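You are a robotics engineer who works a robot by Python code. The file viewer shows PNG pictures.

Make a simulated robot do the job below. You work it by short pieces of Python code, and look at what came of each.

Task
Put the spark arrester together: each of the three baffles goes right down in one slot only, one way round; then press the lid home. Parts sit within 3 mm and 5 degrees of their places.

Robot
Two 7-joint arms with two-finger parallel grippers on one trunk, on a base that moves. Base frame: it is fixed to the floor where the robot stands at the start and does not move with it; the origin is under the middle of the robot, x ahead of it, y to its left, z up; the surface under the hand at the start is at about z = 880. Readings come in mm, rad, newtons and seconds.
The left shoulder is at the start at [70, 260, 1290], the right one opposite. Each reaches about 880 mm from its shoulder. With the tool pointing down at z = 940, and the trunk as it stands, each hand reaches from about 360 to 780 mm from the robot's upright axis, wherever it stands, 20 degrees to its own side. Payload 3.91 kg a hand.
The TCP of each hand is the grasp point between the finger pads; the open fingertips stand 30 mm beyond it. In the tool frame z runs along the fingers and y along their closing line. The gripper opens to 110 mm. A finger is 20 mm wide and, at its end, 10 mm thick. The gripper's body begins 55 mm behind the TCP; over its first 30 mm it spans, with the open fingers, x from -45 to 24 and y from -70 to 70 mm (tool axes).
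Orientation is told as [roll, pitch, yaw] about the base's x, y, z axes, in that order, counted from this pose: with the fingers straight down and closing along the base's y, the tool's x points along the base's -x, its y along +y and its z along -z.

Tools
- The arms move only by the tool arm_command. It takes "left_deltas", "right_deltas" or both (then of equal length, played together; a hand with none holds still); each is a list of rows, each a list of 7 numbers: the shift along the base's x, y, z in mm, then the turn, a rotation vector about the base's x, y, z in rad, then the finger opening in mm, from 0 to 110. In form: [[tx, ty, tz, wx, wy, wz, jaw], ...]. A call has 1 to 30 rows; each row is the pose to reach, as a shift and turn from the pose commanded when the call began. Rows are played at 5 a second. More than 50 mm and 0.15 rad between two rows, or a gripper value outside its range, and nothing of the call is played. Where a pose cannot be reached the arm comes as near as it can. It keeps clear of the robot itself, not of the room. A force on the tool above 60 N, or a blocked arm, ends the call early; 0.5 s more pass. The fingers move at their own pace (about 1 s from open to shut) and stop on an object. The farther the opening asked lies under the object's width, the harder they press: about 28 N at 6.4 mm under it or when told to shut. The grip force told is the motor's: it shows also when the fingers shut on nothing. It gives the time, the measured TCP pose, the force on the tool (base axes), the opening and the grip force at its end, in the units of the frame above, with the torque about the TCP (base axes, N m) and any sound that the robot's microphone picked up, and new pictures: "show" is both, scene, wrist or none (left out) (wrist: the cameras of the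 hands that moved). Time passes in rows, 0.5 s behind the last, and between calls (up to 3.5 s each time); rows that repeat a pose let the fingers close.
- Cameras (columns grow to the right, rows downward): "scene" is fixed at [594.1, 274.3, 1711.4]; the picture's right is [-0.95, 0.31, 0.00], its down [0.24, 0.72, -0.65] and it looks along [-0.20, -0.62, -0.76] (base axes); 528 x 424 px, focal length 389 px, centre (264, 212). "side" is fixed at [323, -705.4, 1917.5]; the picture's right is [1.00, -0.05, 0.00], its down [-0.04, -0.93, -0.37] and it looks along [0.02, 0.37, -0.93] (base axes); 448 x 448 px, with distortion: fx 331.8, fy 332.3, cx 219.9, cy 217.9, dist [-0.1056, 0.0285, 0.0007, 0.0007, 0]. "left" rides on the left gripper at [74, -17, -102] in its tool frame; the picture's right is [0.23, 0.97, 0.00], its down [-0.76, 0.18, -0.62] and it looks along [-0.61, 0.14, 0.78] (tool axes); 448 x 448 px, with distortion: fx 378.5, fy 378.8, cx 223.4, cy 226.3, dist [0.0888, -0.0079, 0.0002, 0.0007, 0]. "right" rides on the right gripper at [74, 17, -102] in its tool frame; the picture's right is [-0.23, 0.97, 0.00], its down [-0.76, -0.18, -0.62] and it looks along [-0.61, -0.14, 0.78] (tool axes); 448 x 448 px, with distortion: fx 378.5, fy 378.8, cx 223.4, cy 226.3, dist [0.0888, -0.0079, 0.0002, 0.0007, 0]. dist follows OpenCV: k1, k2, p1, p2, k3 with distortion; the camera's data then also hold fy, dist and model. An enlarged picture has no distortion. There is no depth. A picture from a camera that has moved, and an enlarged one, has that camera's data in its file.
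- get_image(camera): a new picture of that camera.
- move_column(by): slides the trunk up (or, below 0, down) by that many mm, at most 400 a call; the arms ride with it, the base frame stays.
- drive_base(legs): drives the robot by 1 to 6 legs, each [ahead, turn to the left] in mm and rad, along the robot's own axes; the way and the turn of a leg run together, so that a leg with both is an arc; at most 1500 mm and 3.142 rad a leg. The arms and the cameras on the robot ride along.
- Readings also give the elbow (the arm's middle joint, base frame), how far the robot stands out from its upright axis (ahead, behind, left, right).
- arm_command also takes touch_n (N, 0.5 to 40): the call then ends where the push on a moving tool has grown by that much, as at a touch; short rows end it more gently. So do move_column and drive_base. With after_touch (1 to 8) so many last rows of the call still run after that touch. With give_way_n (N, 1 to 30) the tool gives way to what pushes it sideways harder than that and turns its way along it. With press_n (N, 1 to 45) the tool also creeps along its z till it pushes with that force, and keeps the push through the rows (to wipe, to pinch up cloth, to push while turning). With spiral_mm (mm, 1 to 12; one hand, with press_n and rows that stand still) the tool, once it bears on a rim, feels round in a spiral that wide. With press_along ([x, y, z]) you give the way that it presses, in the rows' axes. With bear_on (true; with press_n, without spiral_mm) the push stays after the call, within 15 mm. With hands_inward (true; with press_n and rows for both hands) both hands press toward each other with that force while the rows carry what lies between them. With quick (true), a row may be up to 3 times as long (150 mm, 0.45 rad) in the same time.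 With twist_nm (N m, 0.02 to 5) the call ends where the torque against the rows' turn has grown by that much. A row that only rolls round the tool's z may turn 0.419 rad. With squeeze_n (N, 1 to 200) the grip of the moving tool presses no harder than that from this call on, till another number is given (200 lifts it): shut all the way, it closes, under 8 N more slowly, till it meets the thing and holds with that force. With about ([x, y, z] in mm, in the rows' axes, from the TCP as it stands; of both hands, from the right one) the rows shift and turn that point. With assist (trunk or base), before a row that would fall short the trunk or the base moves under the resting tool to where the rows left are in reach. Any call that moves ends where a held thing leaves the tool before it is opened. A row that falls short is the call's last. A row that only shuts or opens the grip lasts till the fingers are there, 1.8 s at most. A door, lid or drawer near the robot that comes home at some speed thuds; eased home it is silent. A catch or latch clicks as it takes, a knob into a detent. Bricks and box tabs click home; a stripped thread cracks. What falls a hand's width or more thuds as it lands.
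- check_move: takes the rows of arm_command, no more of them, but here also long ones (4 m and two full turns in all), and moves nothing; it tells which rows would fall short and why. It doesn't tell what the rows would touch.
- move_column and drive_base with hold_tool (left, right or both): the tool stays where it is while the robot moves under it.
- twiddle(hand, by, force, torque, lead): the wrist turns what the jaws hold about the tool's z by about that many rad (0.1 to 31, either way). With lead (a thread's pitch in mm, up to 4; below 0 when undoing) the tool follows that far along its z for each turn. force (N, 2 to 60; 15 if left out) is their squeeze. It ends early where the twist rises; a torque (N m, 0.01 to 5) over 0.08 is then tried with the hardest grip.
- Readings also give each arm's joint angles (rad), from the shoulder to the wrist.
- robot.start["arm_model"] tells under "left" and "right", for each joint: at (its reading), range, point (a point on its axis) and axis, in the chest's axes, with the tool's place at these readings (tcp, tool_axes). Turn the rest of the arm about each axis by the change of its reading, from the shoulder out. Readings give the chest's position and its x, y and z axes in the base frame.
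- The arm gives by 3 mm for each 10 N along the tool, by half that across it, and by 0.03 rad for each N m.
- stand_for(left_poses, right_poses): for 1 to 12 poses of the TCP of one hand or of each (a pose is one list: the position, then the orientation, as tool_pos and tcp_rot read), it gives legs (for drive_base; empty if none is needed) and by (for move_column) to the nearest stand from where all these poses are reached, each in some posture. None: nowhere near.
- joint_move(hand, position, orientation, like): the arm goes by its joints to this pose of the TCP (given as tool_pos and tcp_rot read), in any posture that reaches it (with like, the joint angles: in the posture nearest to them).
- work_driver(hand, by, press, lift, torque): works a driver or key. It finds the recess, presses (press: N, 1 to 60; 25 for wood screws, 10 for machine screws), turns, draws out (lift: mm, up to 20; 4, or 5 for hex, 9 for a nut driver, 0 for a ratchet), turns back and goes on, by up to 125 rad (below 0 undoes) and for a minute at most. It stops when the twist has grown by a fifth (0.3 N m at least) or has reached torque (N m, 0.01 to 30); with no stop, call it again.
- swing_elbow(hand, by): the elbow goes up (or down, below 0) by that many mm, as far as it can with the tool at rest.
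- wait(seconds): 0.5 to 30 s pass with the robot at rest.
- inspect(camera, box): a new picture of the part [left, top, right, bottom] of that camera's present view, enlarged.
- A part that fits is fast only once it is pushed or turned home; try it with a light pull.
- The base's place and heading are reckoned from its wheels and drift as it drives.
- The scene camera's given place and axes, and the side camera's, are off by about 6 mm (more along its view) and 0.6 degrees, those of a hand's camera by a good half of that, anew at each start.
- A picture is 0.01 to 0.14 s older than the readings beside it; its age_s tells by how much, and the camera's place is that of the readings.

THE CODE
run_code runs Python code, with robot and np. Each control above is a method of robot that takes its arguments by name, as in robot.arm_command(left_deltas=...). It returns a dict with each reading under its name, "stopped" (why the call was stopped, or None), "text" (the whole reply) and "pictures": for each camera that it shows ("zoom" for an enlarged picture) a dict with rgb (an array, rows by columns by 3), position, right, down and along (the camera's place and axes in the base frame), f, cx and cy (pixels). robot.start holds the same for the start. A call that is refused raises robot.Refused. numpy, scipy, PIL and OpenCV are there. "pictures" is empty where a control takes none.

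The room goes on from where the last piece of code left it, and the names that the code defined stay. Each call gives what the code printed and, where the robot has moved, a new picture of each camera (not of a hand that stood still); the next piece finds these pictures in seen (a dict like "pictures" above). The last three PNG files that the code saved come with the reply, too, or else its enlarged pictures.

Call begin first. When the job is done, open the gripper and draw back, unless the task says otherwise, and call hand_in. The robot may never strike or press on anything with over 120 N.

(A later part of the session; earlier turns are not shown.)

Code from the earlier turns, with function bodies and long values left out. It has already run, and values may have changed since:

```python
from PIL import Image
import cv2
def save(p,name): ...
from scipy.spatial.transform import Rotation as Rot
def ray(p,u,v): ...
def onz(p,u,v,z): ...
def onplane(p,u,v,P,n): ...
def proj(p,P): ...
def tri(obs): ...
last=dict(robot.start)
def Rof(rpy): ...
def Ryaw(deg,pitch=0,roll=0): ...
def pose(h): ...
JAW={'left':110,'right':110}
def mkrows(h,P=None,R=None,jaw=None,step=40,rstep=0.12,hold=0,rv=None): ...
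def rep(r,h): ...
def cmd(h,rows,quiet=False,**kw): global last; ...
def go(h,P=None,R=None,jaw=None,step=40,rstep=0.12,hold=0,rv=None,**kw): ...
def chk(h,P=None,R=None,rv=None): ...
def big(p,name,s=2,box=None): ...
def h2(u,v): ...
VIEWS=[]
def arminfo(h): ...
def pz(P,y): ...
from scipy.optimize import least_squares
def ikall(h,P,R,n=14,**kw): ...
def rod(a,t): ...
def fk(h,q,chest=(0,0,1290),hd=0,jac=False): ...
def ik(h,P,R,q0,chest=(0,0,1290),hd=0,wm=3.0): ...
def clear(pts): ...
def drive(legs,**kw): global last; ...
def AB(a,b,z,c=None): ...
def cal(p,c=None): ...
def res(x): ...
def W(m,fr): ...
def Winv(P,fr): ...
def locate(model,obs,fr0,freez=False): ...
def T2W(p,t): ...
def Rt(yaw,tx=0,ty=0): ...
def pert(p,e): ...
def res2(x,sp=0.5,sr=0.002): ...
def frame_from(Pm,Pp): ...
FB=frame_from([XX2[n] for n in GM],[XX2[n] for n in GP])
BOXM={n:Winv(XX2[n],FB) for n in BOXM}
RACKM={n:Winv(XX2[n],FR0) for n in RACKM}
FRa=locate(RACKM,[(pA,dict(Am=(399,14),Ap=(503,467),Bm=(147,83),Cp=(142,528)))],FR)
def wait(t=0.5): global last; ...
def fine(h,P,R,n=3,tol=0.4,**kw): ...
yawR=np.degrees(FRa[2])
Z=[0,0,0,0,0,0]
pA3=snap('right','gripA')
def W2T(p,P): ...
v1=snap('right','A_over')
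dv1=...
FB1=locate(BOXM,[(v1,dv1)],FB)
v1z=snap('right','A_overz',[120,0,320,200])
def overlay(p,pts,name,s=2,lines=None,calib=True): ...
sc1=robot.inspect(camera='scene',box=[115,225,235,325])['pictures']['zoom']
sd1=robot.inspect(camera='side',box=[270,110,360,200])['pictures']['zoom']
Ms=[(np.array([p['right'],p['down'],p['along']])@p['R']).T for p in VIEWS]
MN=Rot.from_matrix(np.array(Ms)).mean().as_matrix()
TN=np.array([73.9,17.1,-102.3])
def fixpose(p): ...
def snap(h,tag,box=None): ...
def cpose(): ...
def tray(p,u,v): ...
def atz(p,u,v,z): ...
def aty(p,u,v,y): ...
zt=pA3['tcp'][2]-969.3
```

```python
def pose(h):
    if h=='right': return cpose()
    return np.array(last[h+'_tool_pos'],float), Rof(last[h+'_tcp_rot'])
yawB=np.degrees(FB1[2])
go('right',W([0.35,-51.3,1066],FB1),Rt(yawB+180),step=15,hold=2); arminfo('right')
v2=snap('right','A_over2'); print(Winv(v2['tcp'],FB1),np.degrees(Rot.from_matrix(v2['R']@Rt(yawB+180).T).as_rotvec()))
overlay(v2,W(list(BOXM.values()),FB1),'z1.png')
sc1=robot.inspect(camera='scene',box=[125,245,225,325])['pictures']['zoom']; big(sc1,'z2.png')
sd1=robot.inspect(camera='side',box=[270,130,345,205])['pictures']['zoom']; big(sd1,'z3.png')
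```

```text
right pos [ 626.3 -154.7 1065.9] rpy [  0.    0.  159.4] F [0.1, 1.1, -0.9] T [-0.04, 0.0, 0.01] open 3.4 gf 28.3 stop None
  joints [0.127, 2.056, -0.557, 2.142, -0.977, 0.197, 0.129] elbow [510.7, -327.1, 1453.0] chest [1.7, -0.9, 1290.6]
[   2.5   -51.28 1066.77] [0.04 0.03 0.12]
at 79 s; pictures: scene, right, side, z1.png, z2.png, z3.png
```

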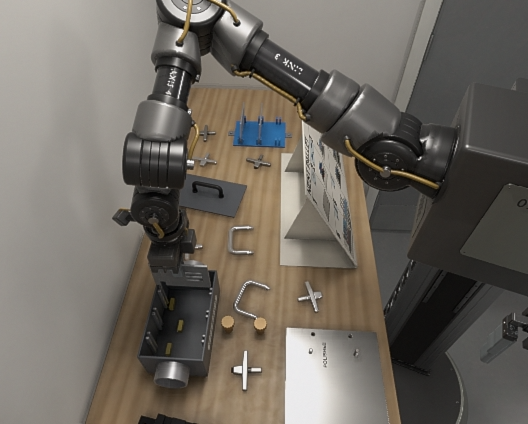

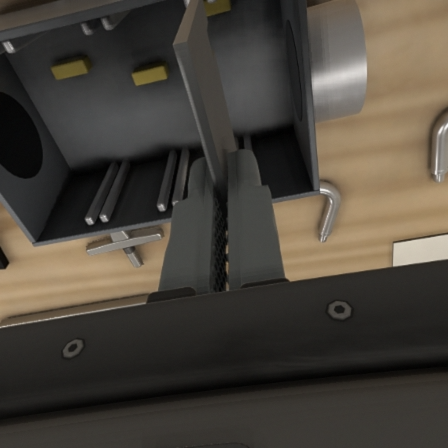

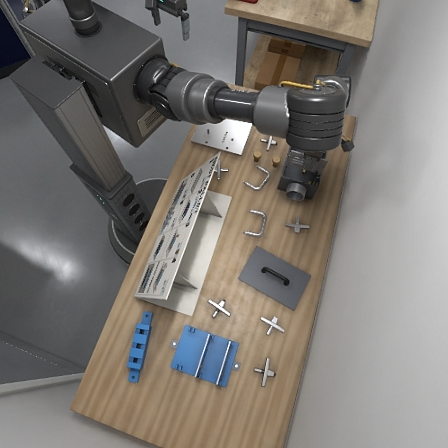

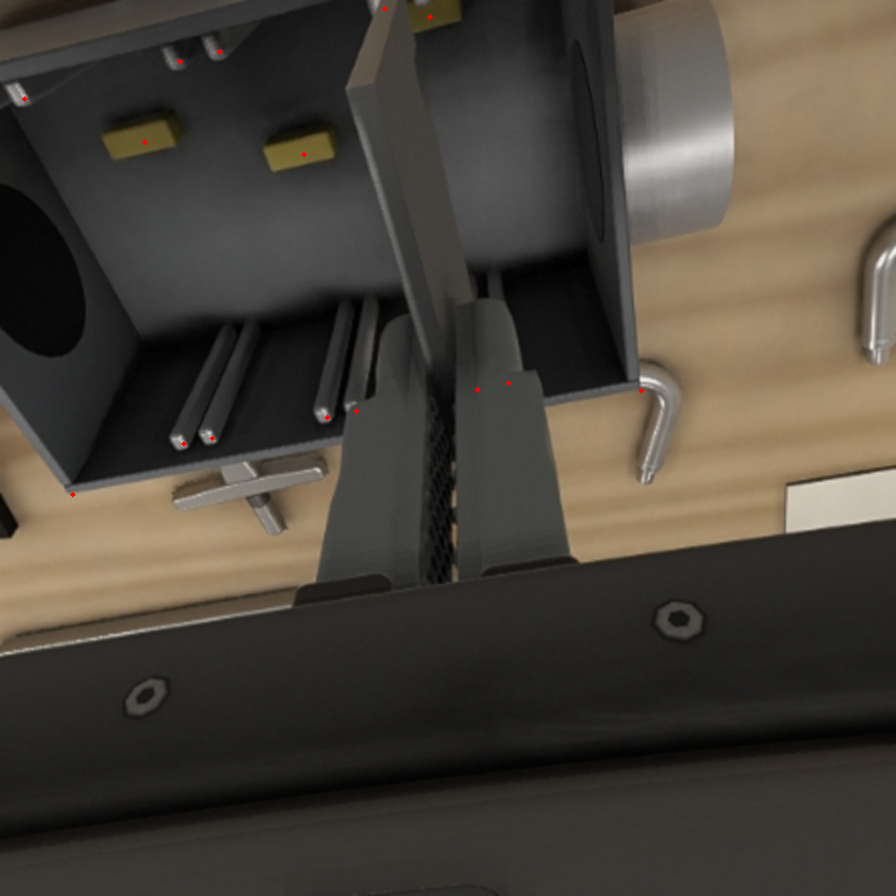

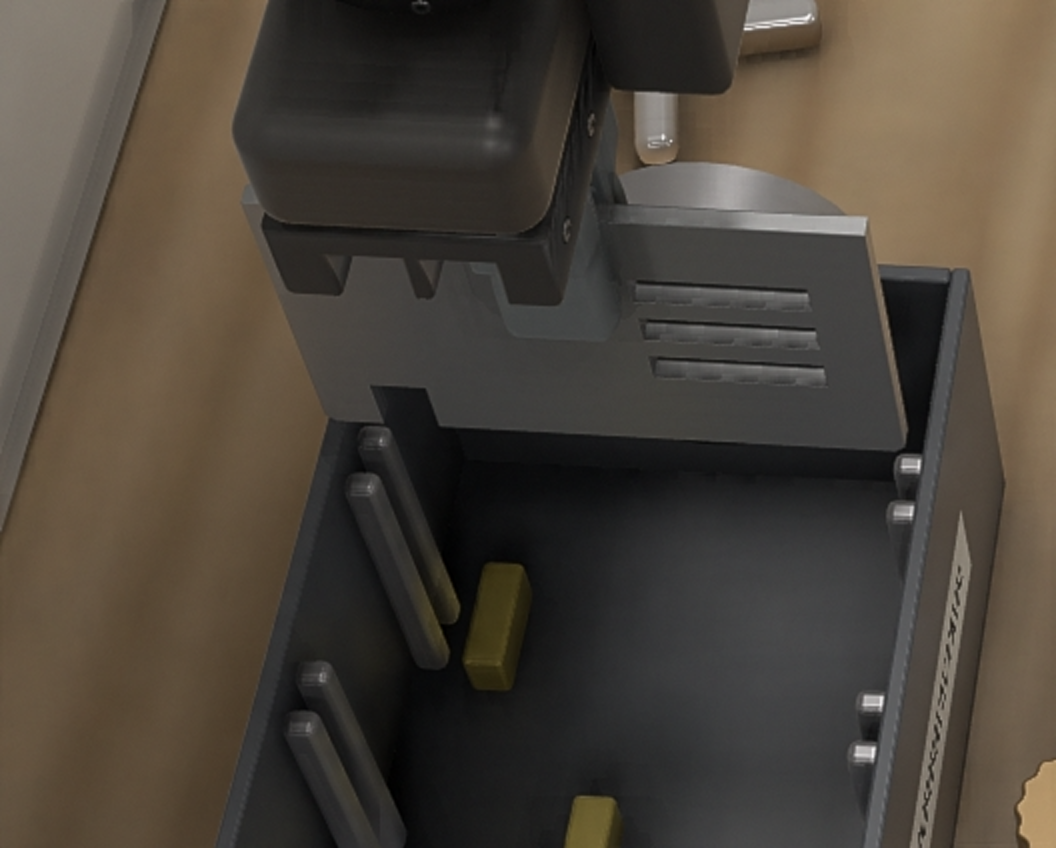

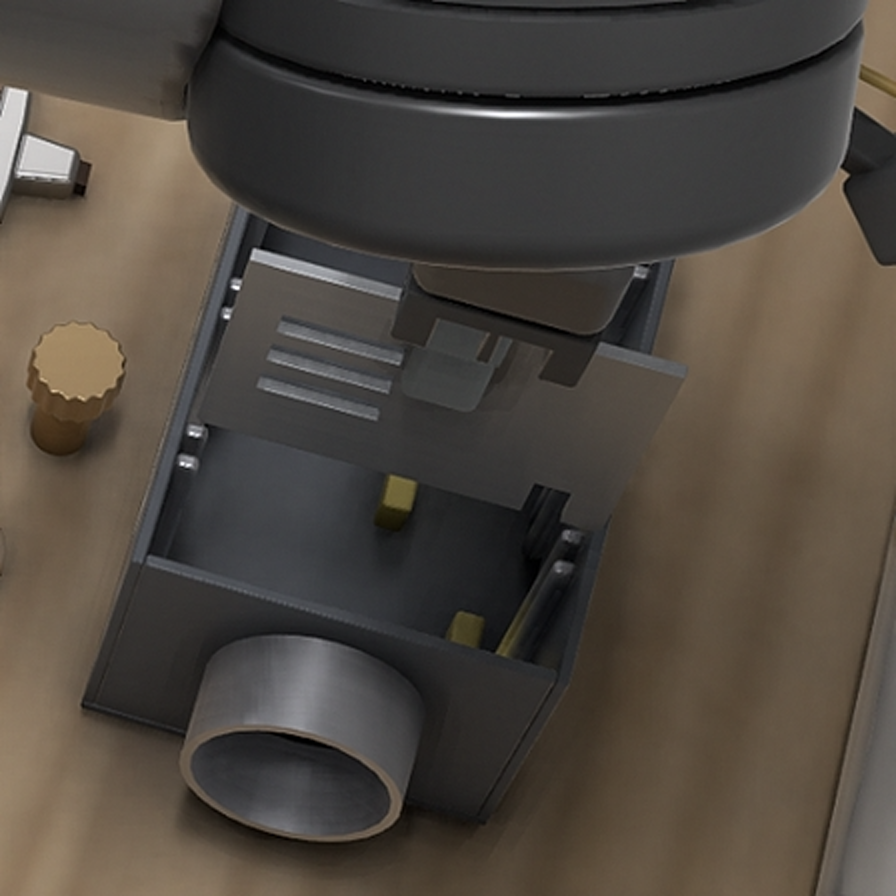

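```python
dv2=dict(gp4=(17,93),gp3=(174,57),gp2=(214,46),gm5=(180,441),gm4=(208,436),gm3=(323,414),gm2=(351,407),cmp=(69,493),cmm=(639,388),k3=(143,141),k2=(301,152))
def relpose(model,p,d,fr0):
    fr=locate(model,[(p,d)],fr0,True)
    t=Winv(p['tcp'],fr); t[2]-=fr[3]
    rv=np.degrees(Rot.from_matrix(Rot.from_euler('z',-fr[2]).as_matrix()@p['R']@Rt(180).T).as_rotvec())
    print('tool in box',t,'rot',rv); return fr,t,rv
fr,t,rv=relpose(BOXM,v2,dv2,FB1)
def fixcam(p,d,model,fr):
    X=W([model[n] for n in d],fr); U=np.array([h2(*d[n]) for n in d])
    f=lambda c: np.r_[(proj(cal(p,c),X)-U).ravel()/0.7,c[:3]/8,c[3:]/0.012]
    s=least_squares(f,np.zeros(6),x_scale=[1,1,1,.002,.002,.002]); print('cam fit',s.x[:3],np.degrees(s.x[3:]),np.abs(s.fun[:-6]).max()*0.7); return s.x
dsc=dict(gp0=(375,436),gp1=(363,484),gp2=(316,671),gp3=(301,723),gm0=(908,463),gm1=(902,510),gm2=(871,702),gm3=(863,750),cmm=(969,268),k1=(498,612))
dsd=dict(gm0=(187,461),gm1=(196,431),gp0=(562,568),gp1=(571,537),gm4=(226,314),gm5=(236,285),cmm=(134,556),cpm=(568,680))
FBF=FB1.copy()
CSC=fixcam(sc1,dsc,BOXM,FBF); CSD=fixcam(sd1,dsd,BOXM,FBF)
def tri2(a,b,pa=None,pb=None):
    X,e=tri([(cal(pa or sc1,CSC),*h2(*a)),(cal(pb or sd1,CSD),*h2(*b))]); return Winv(X,FBF),e
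print(tri2((866,226),(252,255)),tri2((243,196),(685,371)))
```

```text
frame [ 642.99 -106.4 ] -20.63 [0.02] rms 0.53 max 1.34
tool in box [   1.29  -52.05 1066.75] rot [0.03 0.05 0.08]
cam fit [10.87  8.34  0.19] [-0.23 -0.4  -0.41] 1.6785748208291977
cam fit [-61.17 298.21  61.93] [16.69  2.76  0.21] 18.88999414880857
(array([ -54.71,  -56.17, 1059.12]), [1.14, 1.14]) (array([  65.59,  -59.86, 1053.77]), [2.75, 2.75])
at 79 s; pictures: none, as the robot has not moved
```

```python
dsd=dict(gm0=(187,461),gm1=(196,431),gp0=(562,568),gp1=(571,537),gm2=(226,314),gm3=(236,285),gp5=(641,271),cmm=(134,556),cpm=(568,680))
CSD=fixcam(sd1,dsd,BOXM,FBF)
print(tri2((866,226),(252,255)),tri2((243,196),(685,371)))
for uv in [(371,386),(427,389),(440,426),(906,451),(331,421)]:
    print(Winv(onplane(cal(sc1,CSC),*h2(*uv),W([0,-50.5,0],FBF),W([0,1,0],[0,0,FBF[2]])),FBF))
```

```text
cam fit [-15.61  37.58  15.93] [ 2.6   1.16 -1.35] 6.823018209117946
(array([ -57.08,  -54.23, 1062.29]), [0.55, 0.55]) (array([  58.02,  -52.98, 1064.39]), [0.5, 0.5])
[  47.25  -50.5  1001.11]
[  36.21  -50.5  1001.01]
[ 36.44 -50.5  986.59]
[-56.35 -50.5  985.8 ]
[ 58.31 -50.5  986.43]
at 79 s; pictures: none, as the robot has not moved
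```

```python
def dB(a,b,z,fr=None):
    fr=FB1 if fr is None else fr
    return W([a,b,z],[0,0,fr[2]])
def nudge(d,w=(0,0,0),n=1,hold=1,jaw=None,**kw):
    j=JAW['right'] if jaw is None else jaw
    rows=[[*map(float,np.array(d)*i/n),*map(float,np.array(w)*i/n),j] for i in range(1,n+1)]
    return cmd('right',rows+[rows[-1]]*hold,**kw)
nudge(dB(-1.0,0.7,-5))
r=nudge([0,0,-26],n=13,hold=0,touch_n=4)
v3=snap('right','A_in1'); overlay(v3,W(list(BOXM.values()),fr),'z1.png')
sc2=robot.inspect(camera='scene',box=[125,245,225,325])['pictures']['zoom']; big(sc2,'z2.png')
```

```text
right pos [ 626.8 -155.5 1060.7] rpy [  0.06   0.11 159.4 ] F [-0.3, 0.1, -0.9] T [0.01, 0.01, 0.0] open 3.4 gf 28.2 stop None
right pos [ 626.4 -155.3 1033.4] rpy [  0.    0.  159.4] F [-0.8, -0.1, 0.6] T [0.0, 0.01, 0.01] open 3.4 gf 28.1 stop None
at 82 s; pictures: scene, right, side, z1.png, z2.png
```

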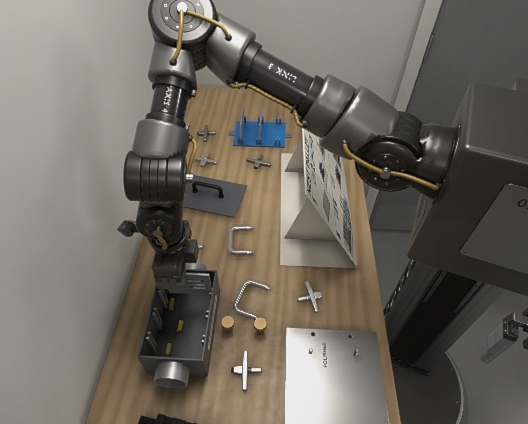

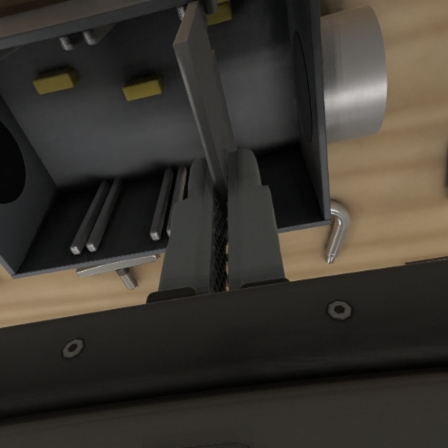

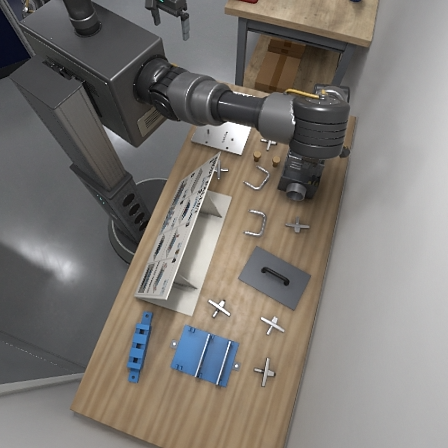

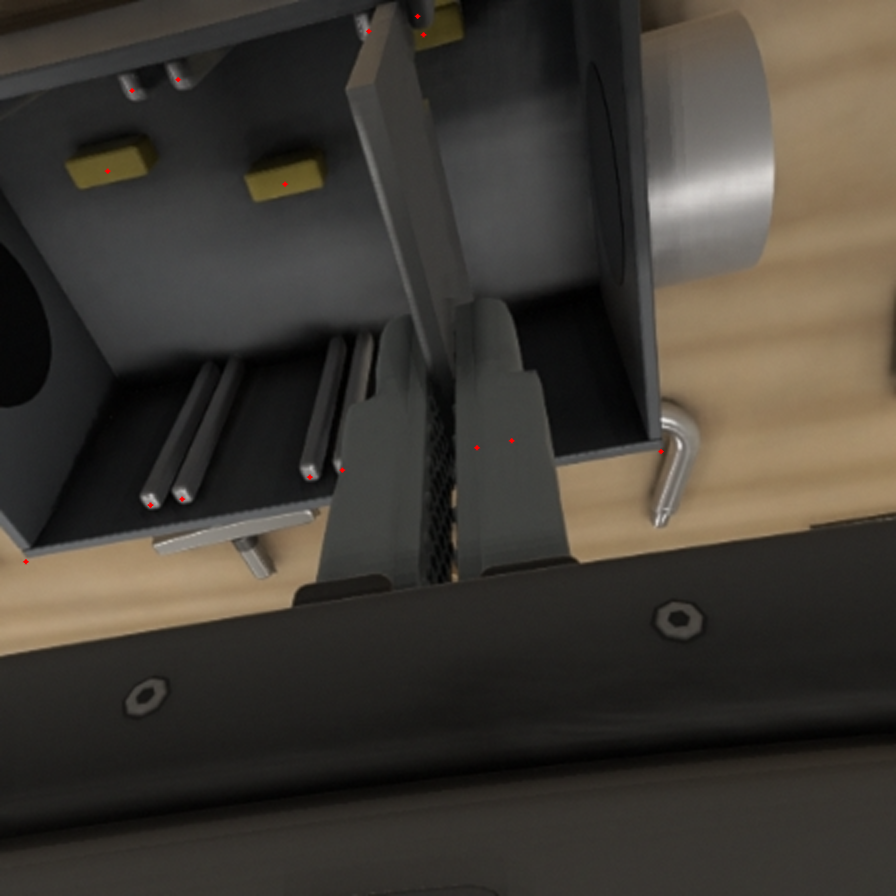

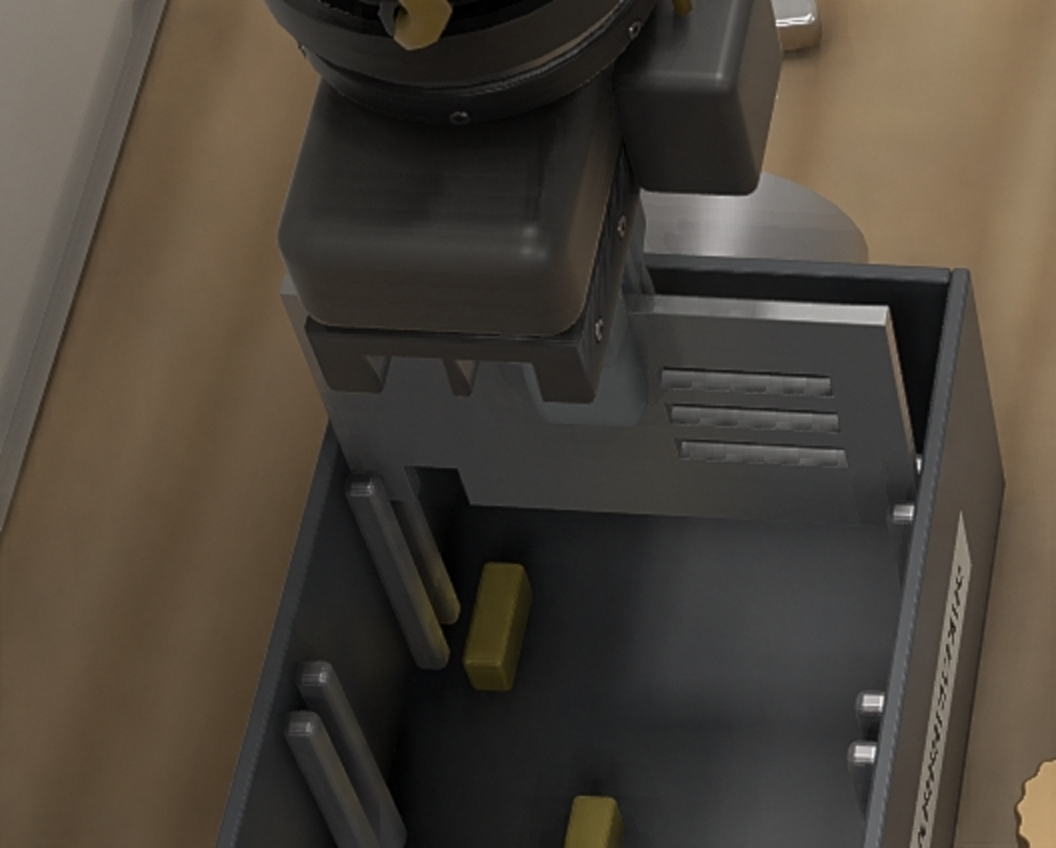

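```python
r=nudge([0,0,-45],n=15,hold=0,touch_n=6)
if r['stopped'] is None:
    r=nudge([0,0,-26],n=20,hold=0,touch_n=6)
r=wait(1); rep(r,'right')
v4=snap('right','A_in2'); overlay(v4,W(list(BOXM.values()),fr),'z1.png'); print(v4['tcp'])
sc2=robot.inspect(camera='scene',box=[125,245,225,325])['pictures']['zoom']; big(sc2,'z2.png')
```

```text
right pos [ 626.2 -154.9  988.8] rpy [  0.    -0.34 159.45] F [-2.8, -0.1, 0.0] T [0.09, 0.2, 0.01] open 3.4 gf 27.7 stop None
right pos [ 627.3 -154.5  969.3] rpy [  0.    -0.23 159.45] F [-0.5, -0.5, 0.8] T [0.05, 0.18, 0.05] open 3.4 gf 28.0 stop stopped in row 19 (right hand): the force on the tool changed by as much as was asked; the commanded pose now lies on the row's line, as far along as the tool got
right pos [ 627.2 -154.4  969.3] rpy [  0.    -0.23 159.45] F [0.2, -0.5, 0.8] T [0.02, 0.17, -0.02] open 3.4 gf 27.4 stop None
[ 625.34 -155.13  969.48]
at 91 s; pictures: scene, right, side, z1.png, z2.png
```

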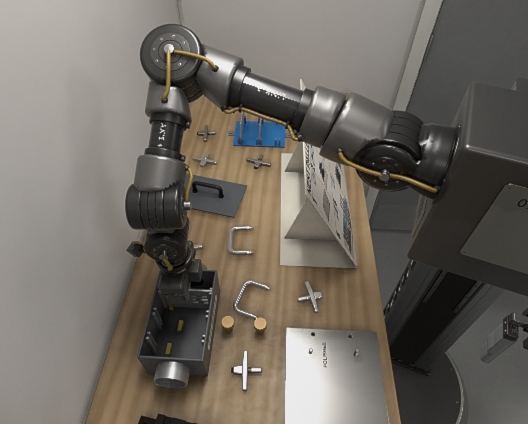

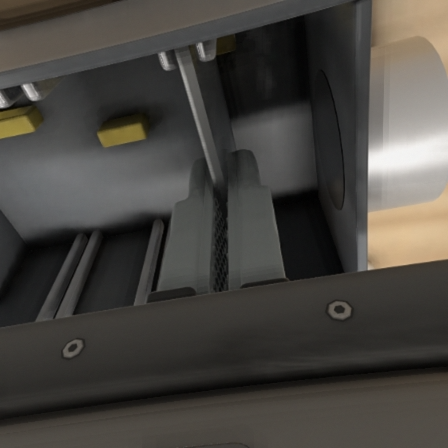

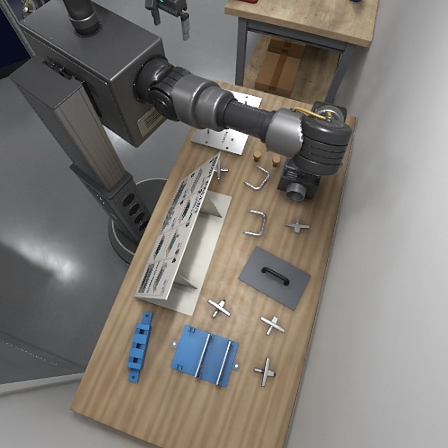

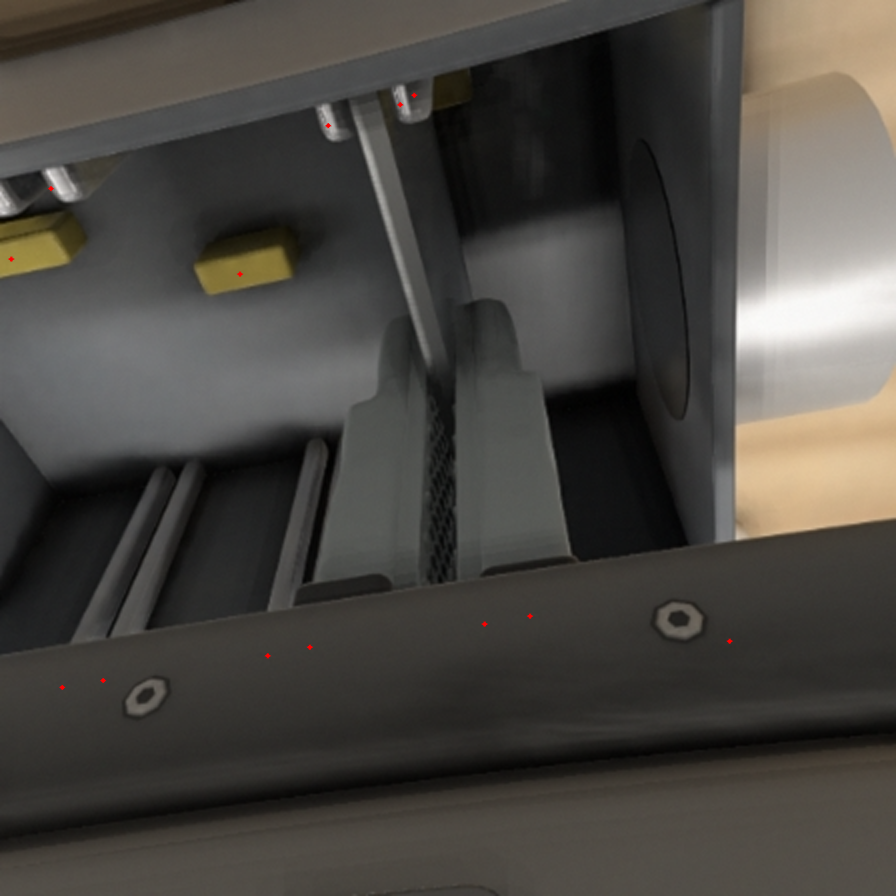

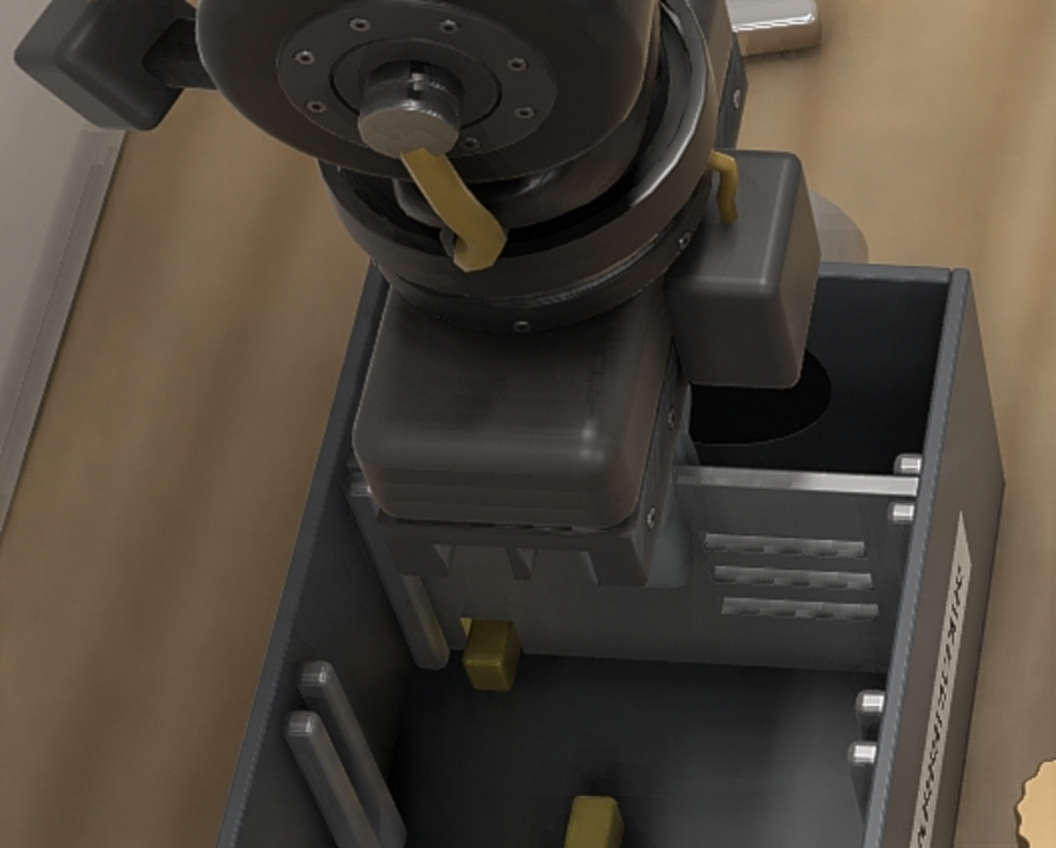

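```python
cmd('right',[Z+[22]]*3)
r=nudge([0,0,60],n=6,hold=0,touch_n=6)
sc2=robot.inspect(camera='scene',box=[125,245,225,345])['pictures']['zoom']; big(sc2,'z1.png')
go('right',W([0,-20,1150],FB1),Rt(yawB+180),quiet=True)
go('right',[650,-70,1200],Rt(200),jaw=30); arminfo('right')
r=drive([[0,-0.878]])
go('right',[370,-690,1160],Rt(200),quiet=True); arminfo('right')
go('right',W([35,35,1100],FRa),Rt(yawR+270),hold=2); arminfo('right')
pC=snap('right','overC0'); overlay(pC,W(list(RACKM.values()),FRa),'z2.png')
```

```text
right pos [ 627.5 -154.5  969. ] rpy [  0.    -0.23 159.45] F [0.2, 0.3, -0.5] T [0.02, -0.02, 0.01] open 21.4 gf 0.1 stop None
right pos [ 626.  -154.6 1030.9] rpy [  0.    -0.23 159.45] F [-0.1, 0.2, 0.1] T [-0.04, 0.01, 0.01] open 21.4 gf 0.1 stop None
right pos [ 651.   -67.1 1202.4] rpy [  -0.11    0.34 -160.03] F [0.0, 0.4, 0.4] T [0.04, 0.0, -0.01] open 30.6 gf 0.1 stop None
  joints [-0.086, 2.318, -0.113, 1.998, -1.025, 0.576, -0.457] elbow [495.0, -250.0, 1539.4] chest [1.4, 0.5, 1290.2]
base [1.5, -1.8, -0.008] None
right pos [ 361.3 -544.  1204.3] rpy [  0.     0.29 149.26] F [0.2, -0.3, 0.4] T [-0.02, -0.03, 0.0] open 30.6 gf 0.1 stop None
  joints [-0.307, 2.29, -0.384, 1.532, -0.808, 0.703, -1.702] elbow [169.1, -553.5, 1510.0] chest [-0.1, -0.1, 1290.5]
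right pos [ 322.1 -692.2 1096.7] rpy [  -0.17   -0.06 -111.21] F [-0.5, -1.0, 0.1] T [0.04, 0.01, 0.03] open 30.6 gf 0.0 stop None
  joints [-0.278, 2.269, -0.62, 1.691, -0.553, 0.567, -2.471] elbow [156.6, -563.4, 1501.9] chest [-0.1, -0.2, 1290.5]
at 106 s; pictures: scene, right, left, side, z1.png, z2.png
```

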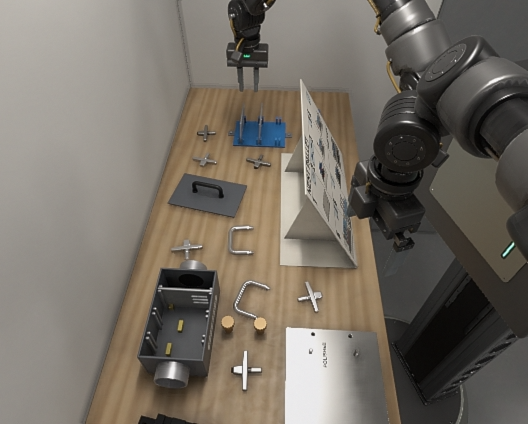

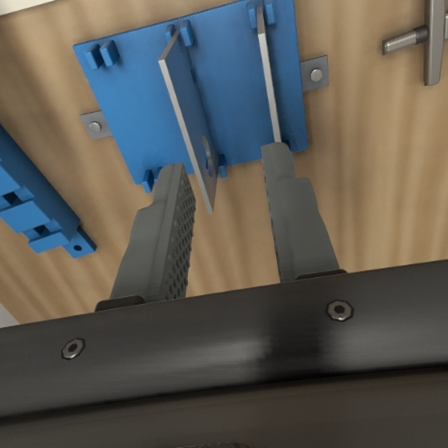

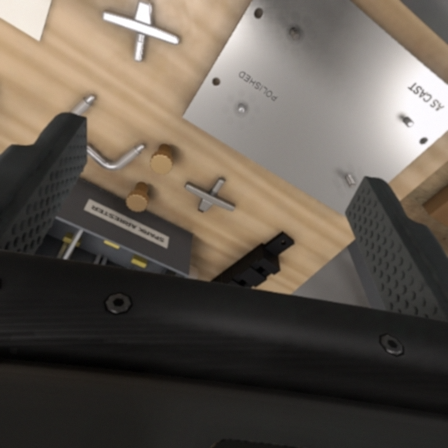

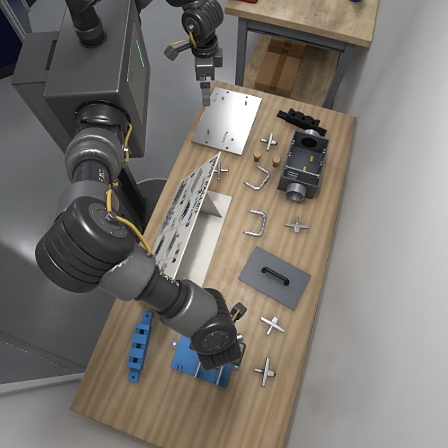

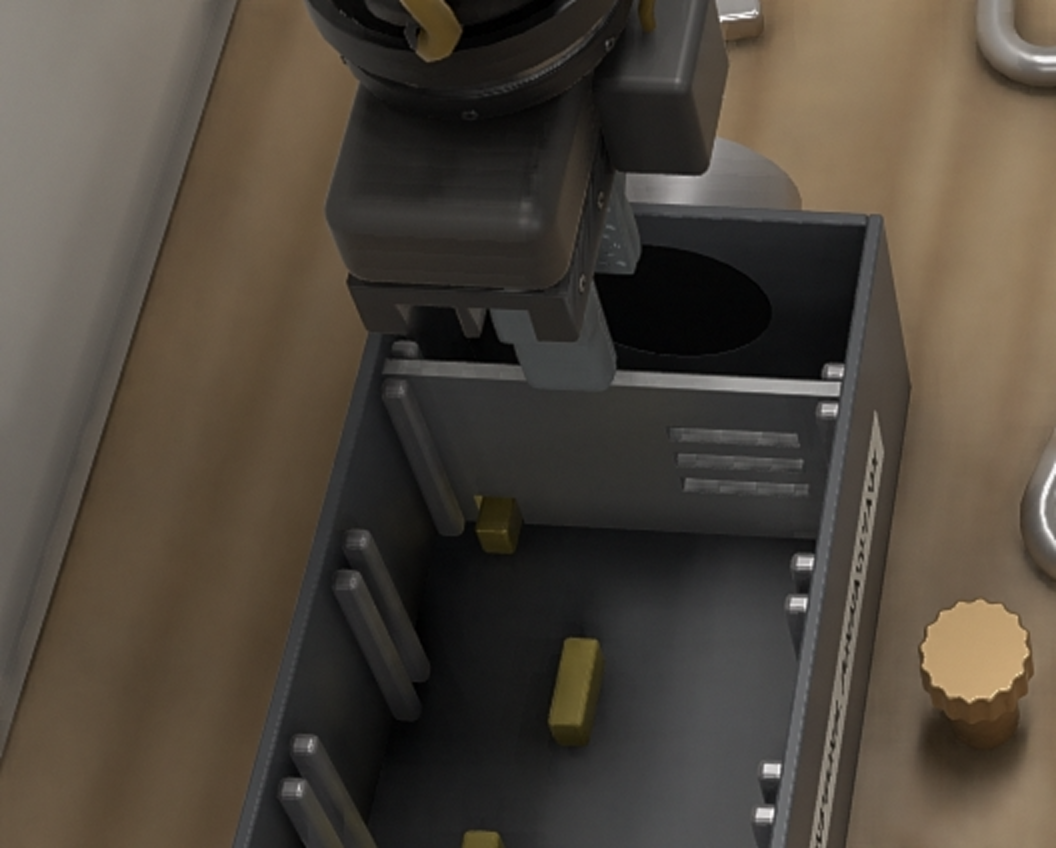

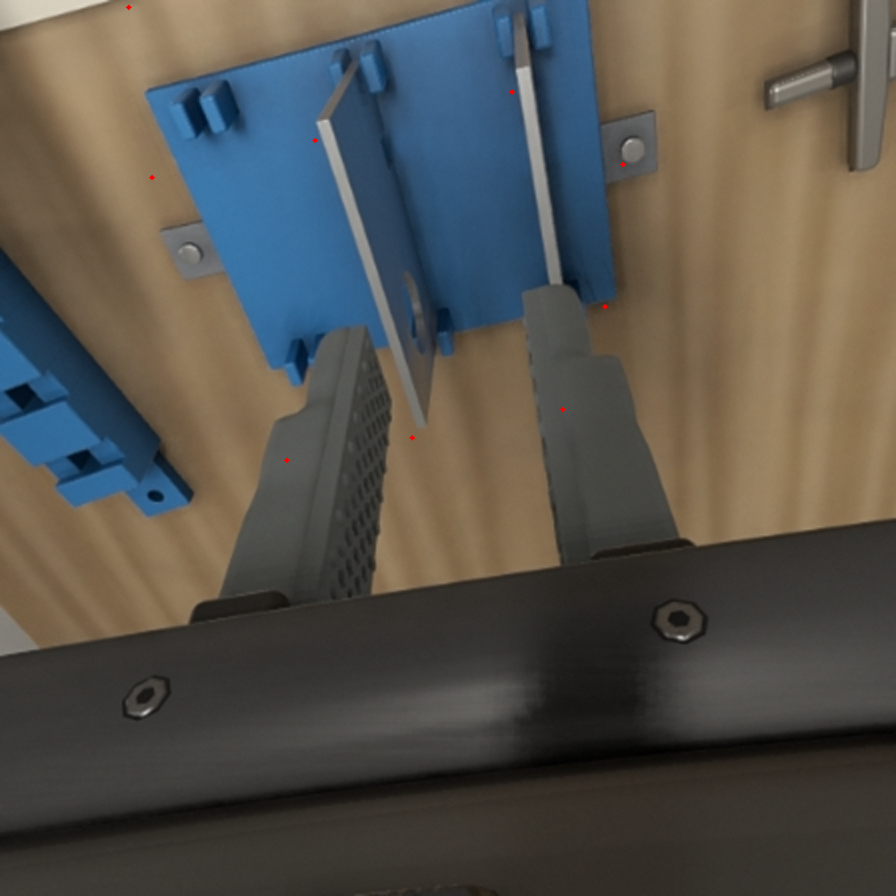

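```python
dC=dict(Bp=(324,123),Bm=(422,426),Cp=(524,68),bolt=(632,150),rpm=(616,299))
locate(RACKM,[(pC,dC)],FRa,True)
FRc=locate(RACKM,[(pC,dC)],FRa); yawR=np.degrees(FRc[2])
go('right',W([60,0,1025],FRc),Rt(yawR+270),step=20,hold=2); arminfo('right')
pC1=snap('right','overC1'); overlay(pC1,W(list(RACKM.values()),FRc),'z1.png')
```

```text
frame [ 281.   -711.72] -21.14 [0.52] rms 0.8 max 1.73
frame [ 280.93 -711.87] -21.13 [] rms 0.81 max 1.84
right pos [ 337.9 -733.4 1024.6] rpy [  -0.11    0.   -111.44] F [-1.0, -0.1, -0.2] T [-0.01, 0.0, -0.04] open 30.6 gf 0.0 stop None
  joints [-0.543, 2.131, -0.492, 1.466, -0.49, 0.567, -2.517] elbow [188.0, -589.5, 1434.9] chest [-0.5, 0.2, 1290.8]
at 107 s; pictures: scene, right, side, z1.png
```

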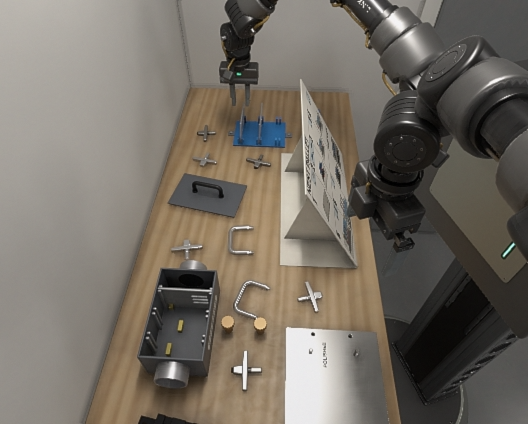

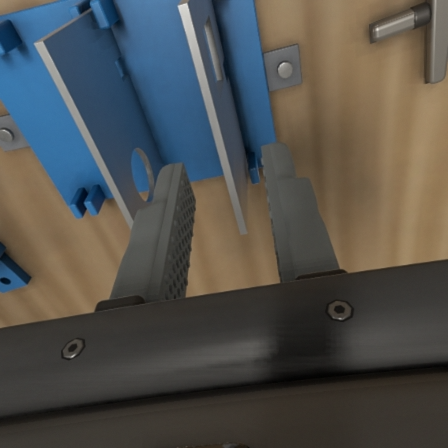

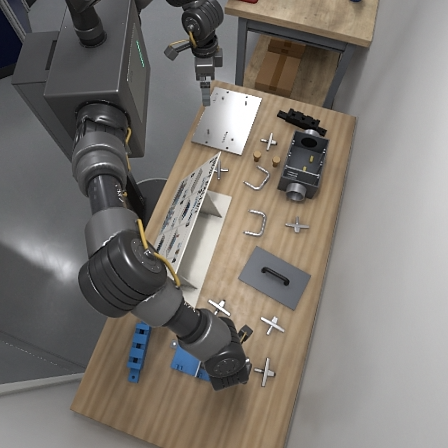

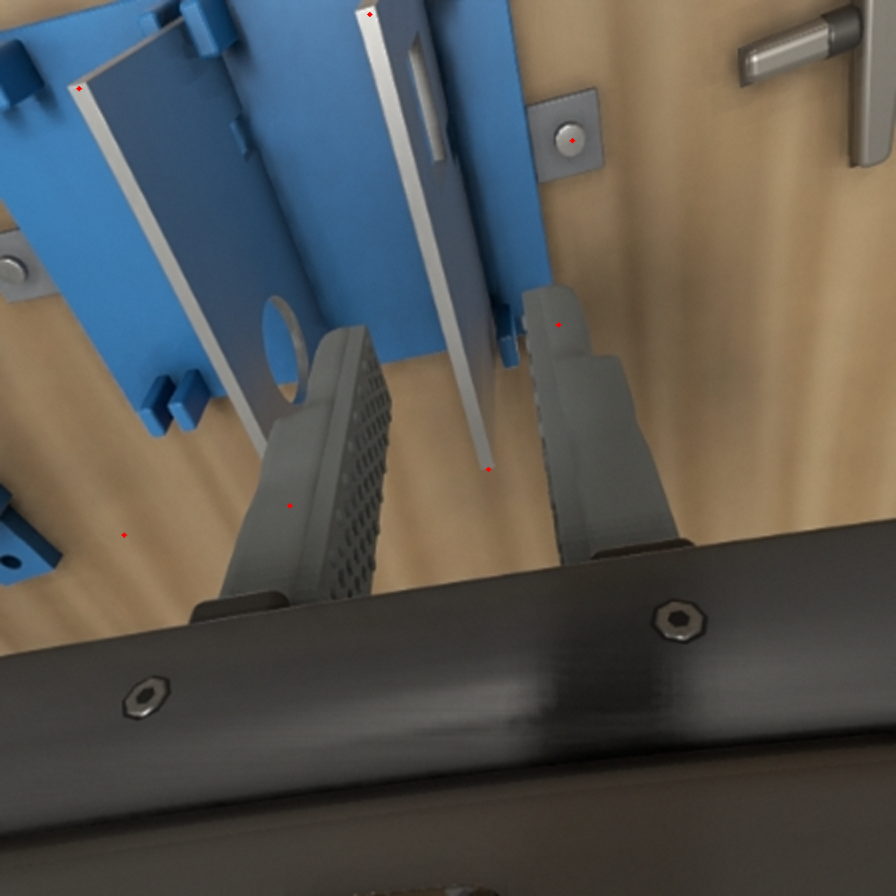

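```python
fr_,t,rv=relpose(RACKM,pC1,dict(Cp=(368,9),Cm=(488,468),Bp=(78,86),bolt=(570,138)),FRc)
d=dB(60-t[0],0-t[1],0,fr_)
nudge(d+[0,0,-10],w=[0,0,np.radians(90-rv[2])],n=2,hold=0)
r=nudge([0,0,969-(t[2]-10)],n=10,hold=0,touch_n=6)
assert r['stopped'] is None
cmd('right',[Z+[14]]*2)
r=cmd('right',[Z+[0]]*4)
pC2=snap('right','gripC')
r=cmd('right',[[0,0,z,0,0,0,0] for z in (3,6,10,15,20,26,32,40,50)],touch_n=12)
pC3=snap('right','heldC',[120,0,320,200])
overlay(pC3,None,'z1.png',lines=[T2W(pC3,[[10,2.3,1],[57,2.3,1],[57,-1.5,1],[10,-1.5,1]]),T2W(pC3,[[57,2.3,1],[57,2.3,79],[-15,2.3,79]])])
```

```text
frame [ 281.08 -711.42] -21.03 [-0.23] rms 0.46 max 0.78
tool in box [  60.41   -0.64 1025.05] rot [ 0.04  0.14 89.78]
right pos [ 337.1 -732.8 1013.8] rpy [  -0.11    0.06 -111.44] F [0.1, -0.7, 0.2] T [0.02, 0.02, 0.0] open 30.6 gf 0.2 stop None
right pos [ 336.6 -732.7  969.7] rpy [  -0.11    0.   -111.44] F [-1.1, 0.0, 0.3] T [0.0, 0.01, -0.03] open 30.6 gf 0.0 stop None
right pos [ 336.6 -732.9  969.4] rpy [  -0.29    0.06 -110.92] F [0.5, -0.4, -0.2] T [0.01, 0.01, -0.02] open 13.5 gf 0.1 stop None
right pos [ 336.4 -733.1  970.1] rpy [   0.      0.17 -110.87] F [1.0, -0.3, 0.1] T [-0.02, -0.14, -0.01] open 3.7 gf 28.0 stop None
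right pos [ 337.2 -733.8 1019.1] rpy [  -0.17    0.   -110.92] F [-0.6, 0.9, -0.2] T [-0.01, 0.01, 0.03] open 3.7 gf 28.3 stop None
at 115 s; pictures: scene, right, side, z1.png
```

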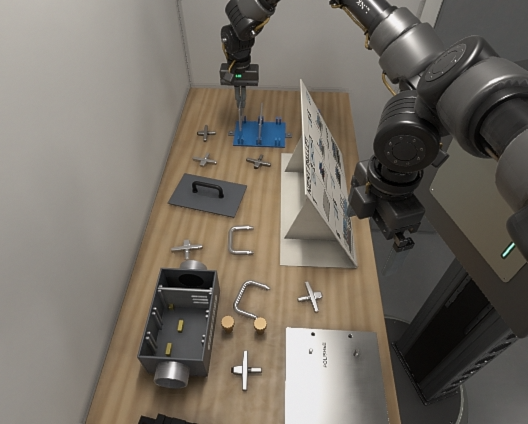

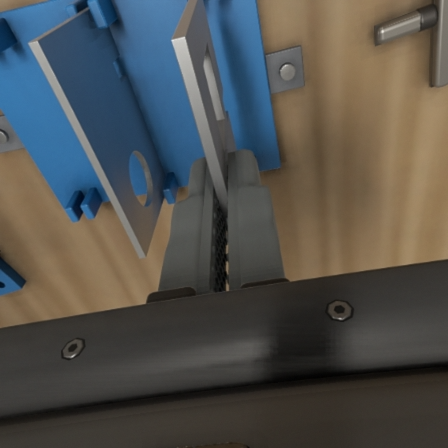

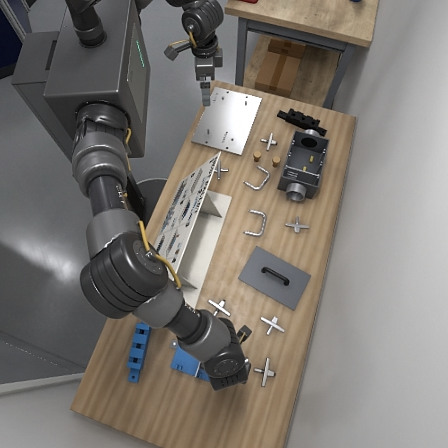

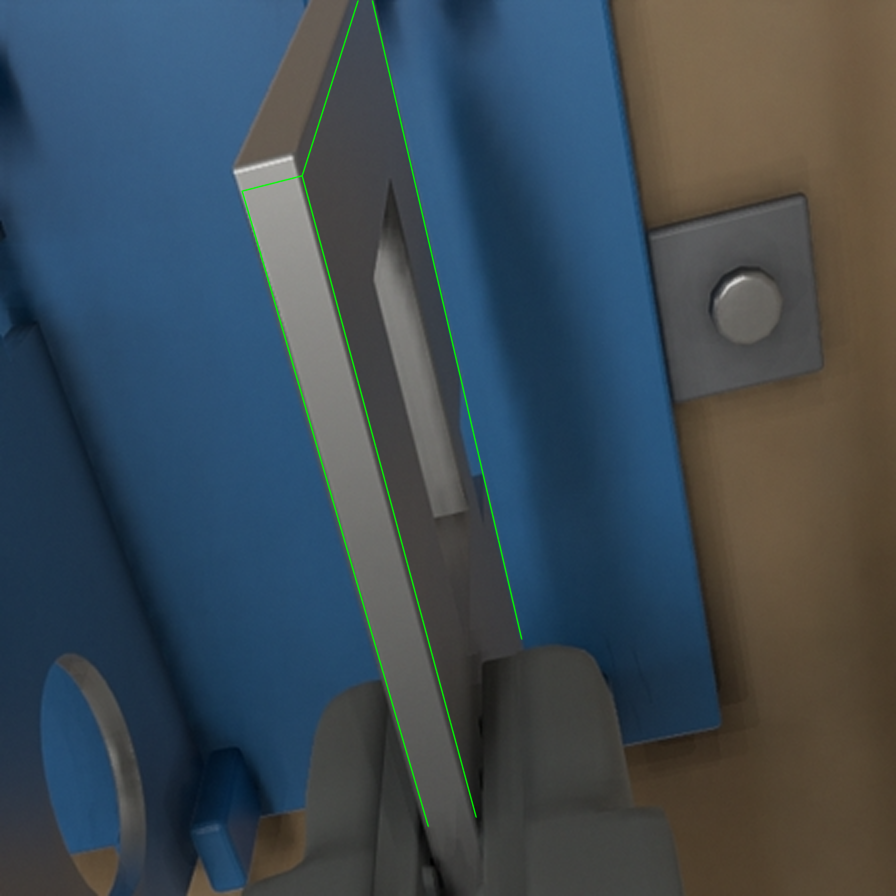

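```python
print(atz(pC3,234,171,0.5),atz(pC3,294,157,0.5),atz(pC3,461,380,78.5),atz(pC3,482,474,78.5))
P,_=pose('right')
go('right',[P[0],P[1],1110],quiet=True)
go('right',[380,-680,1160],Rt(185),quiet=True)
go('right',[370,-545,1200],Rt(108)); arminfo('right')
r=drive([[0,0.88]])
go('right',W([0,10,1130],FB1),Rt(yawB+180),quiet=True)
go('right',W([0,10,1085],FB1),Rt(yawB+180),step=20,hold=2); arminfo('right')
v5=snap('right','C_over'); overlay(v5,W(list(BOXM.values()),FB1),'z1.png')
```

```text
[58.26 -1.53  0.5 ] [58.18  2.21  0.5 ] [17.32  2.37 78.5 ] [ 6.41  2.26 78.5 ]
right pos [ 370.6 -543.8 1200.8] rpy [  0.23   0.06 108.  ] F [0.4, -0.3, -1.9] T [0.02, 0.0, -0.01] open 3.7 gf 28.1 stop None
  joints [-0.129, 2.227, 0.038, 1.96, -1.189, 0.548, 0.236] elbow [131.2, -562.0, 1516.8] chest [0.1, -0.0, 1290.6]
base [-0.7, -2.4, 0.89] None
right pos [ 656.6  -54.9 1202.8] rpy [  0.17   0.11 159.22] F [-0.6, 0.6, -1.4] T [-0.03, 0.01, -0.02] open 3.7 gf 27.7 stop None
right pos [ 643.7  -96.8 1083.5] rpy [ -0.4    0.17 159.22] F [-0.6, 0.7, -0.8] T [0.0, -0.02, -0.02] open 3.7 gf 28.3 stop None
  joints [-0.073, 1.981, -0.173, 2.082, -1.147, 0.234, 0.223] elbow [540.8, -298.2, 1432.6] chest [1.0, 0.1, 1291.0]
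at 127 s; pictures: scene, right, left, side, z1.png
```

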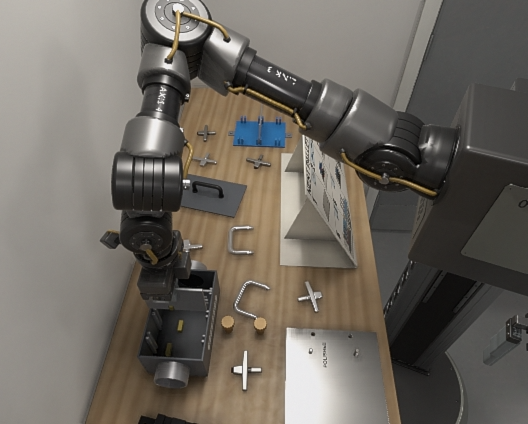

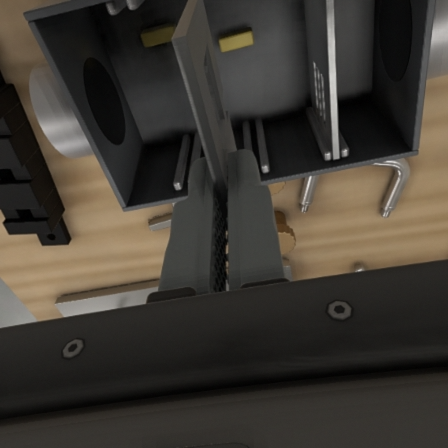

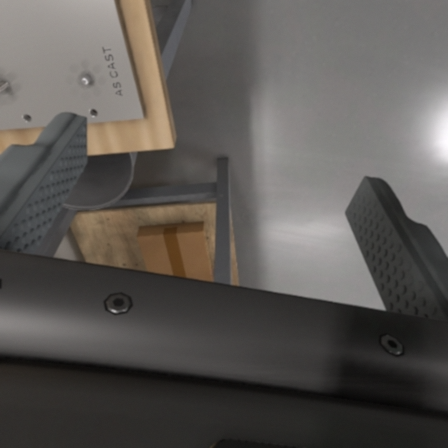

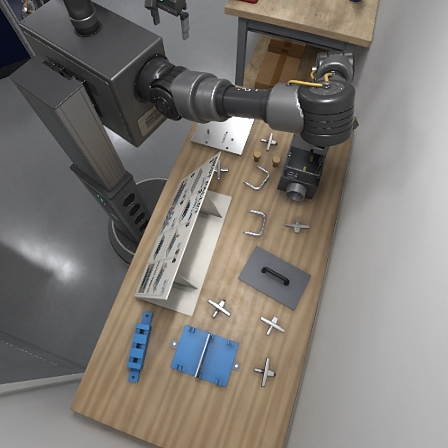

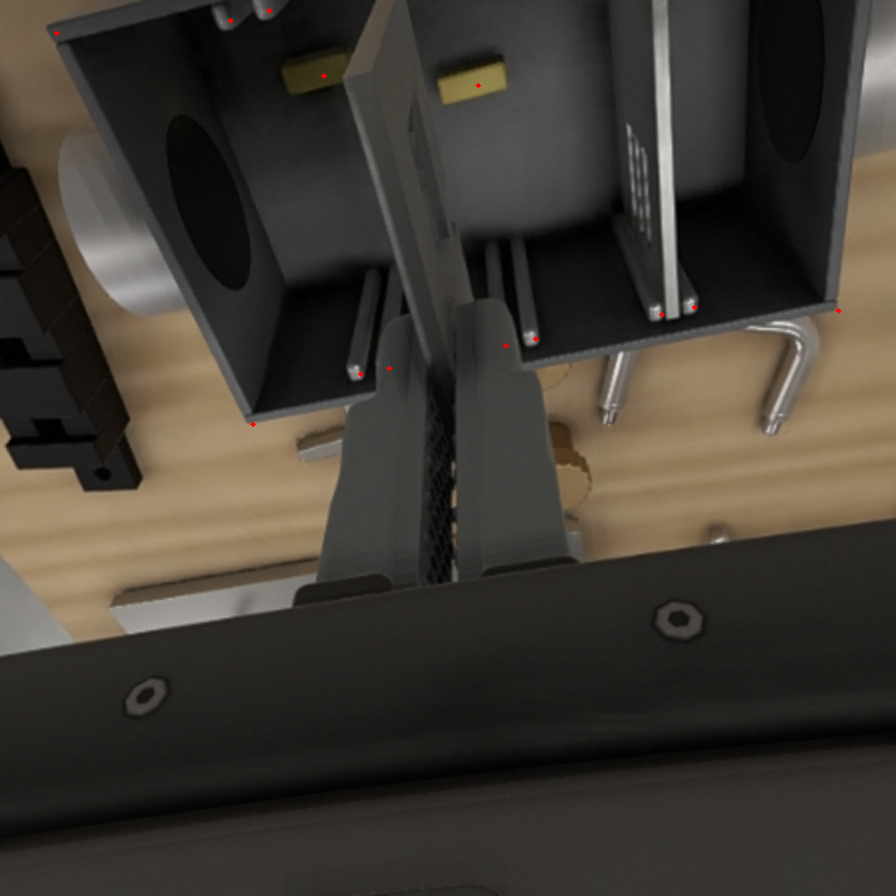

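```python
fr,t,rv=relpose(BOXM,v5,dict(gp5=(225,19),gp4=(263,9),cpp=(48,28),gm5=(355,372),gm2=(530,338),gm1=(656,312),gm0=(689,304),cmm=(836,307),cmp=(248,423),k2=(473,84)),FB1)
FB2=fr[:3]
nudge(dB(-1.4-t[0],0.45-t[1],1062-t[2],FB2),w=Rot.from_euler('z',FB2[2]).apply(-np.radians(rv)),n=3,hold=2)
v6=snap('right','C_over2'); overlay(v6,W(list(BOXM.values()),fr),'z1.png')
sc2=robot.inspect(camera='scene',box=[125,255,225,345])['pictures']['zoom']; big(sc2,'z2.png')
```

```text
frame [ 643.   -105.76] -20.61 [0.03] rms 0.59 max 1.17
tool in box [  -2.31    9.   1084.23] rot [ 0.43 -0.06 -0.26]
right pos [ 641.6 -104.7 1063. ] rpy [  0.17   0.11 159.68] F [0.1, -0.5, -1.6] T [-0.02, 0.02, 0.0] open 3.7 gf 28.0 stop None
at 128 s; pictures: scene, right, side, z1.png, z2.png
```

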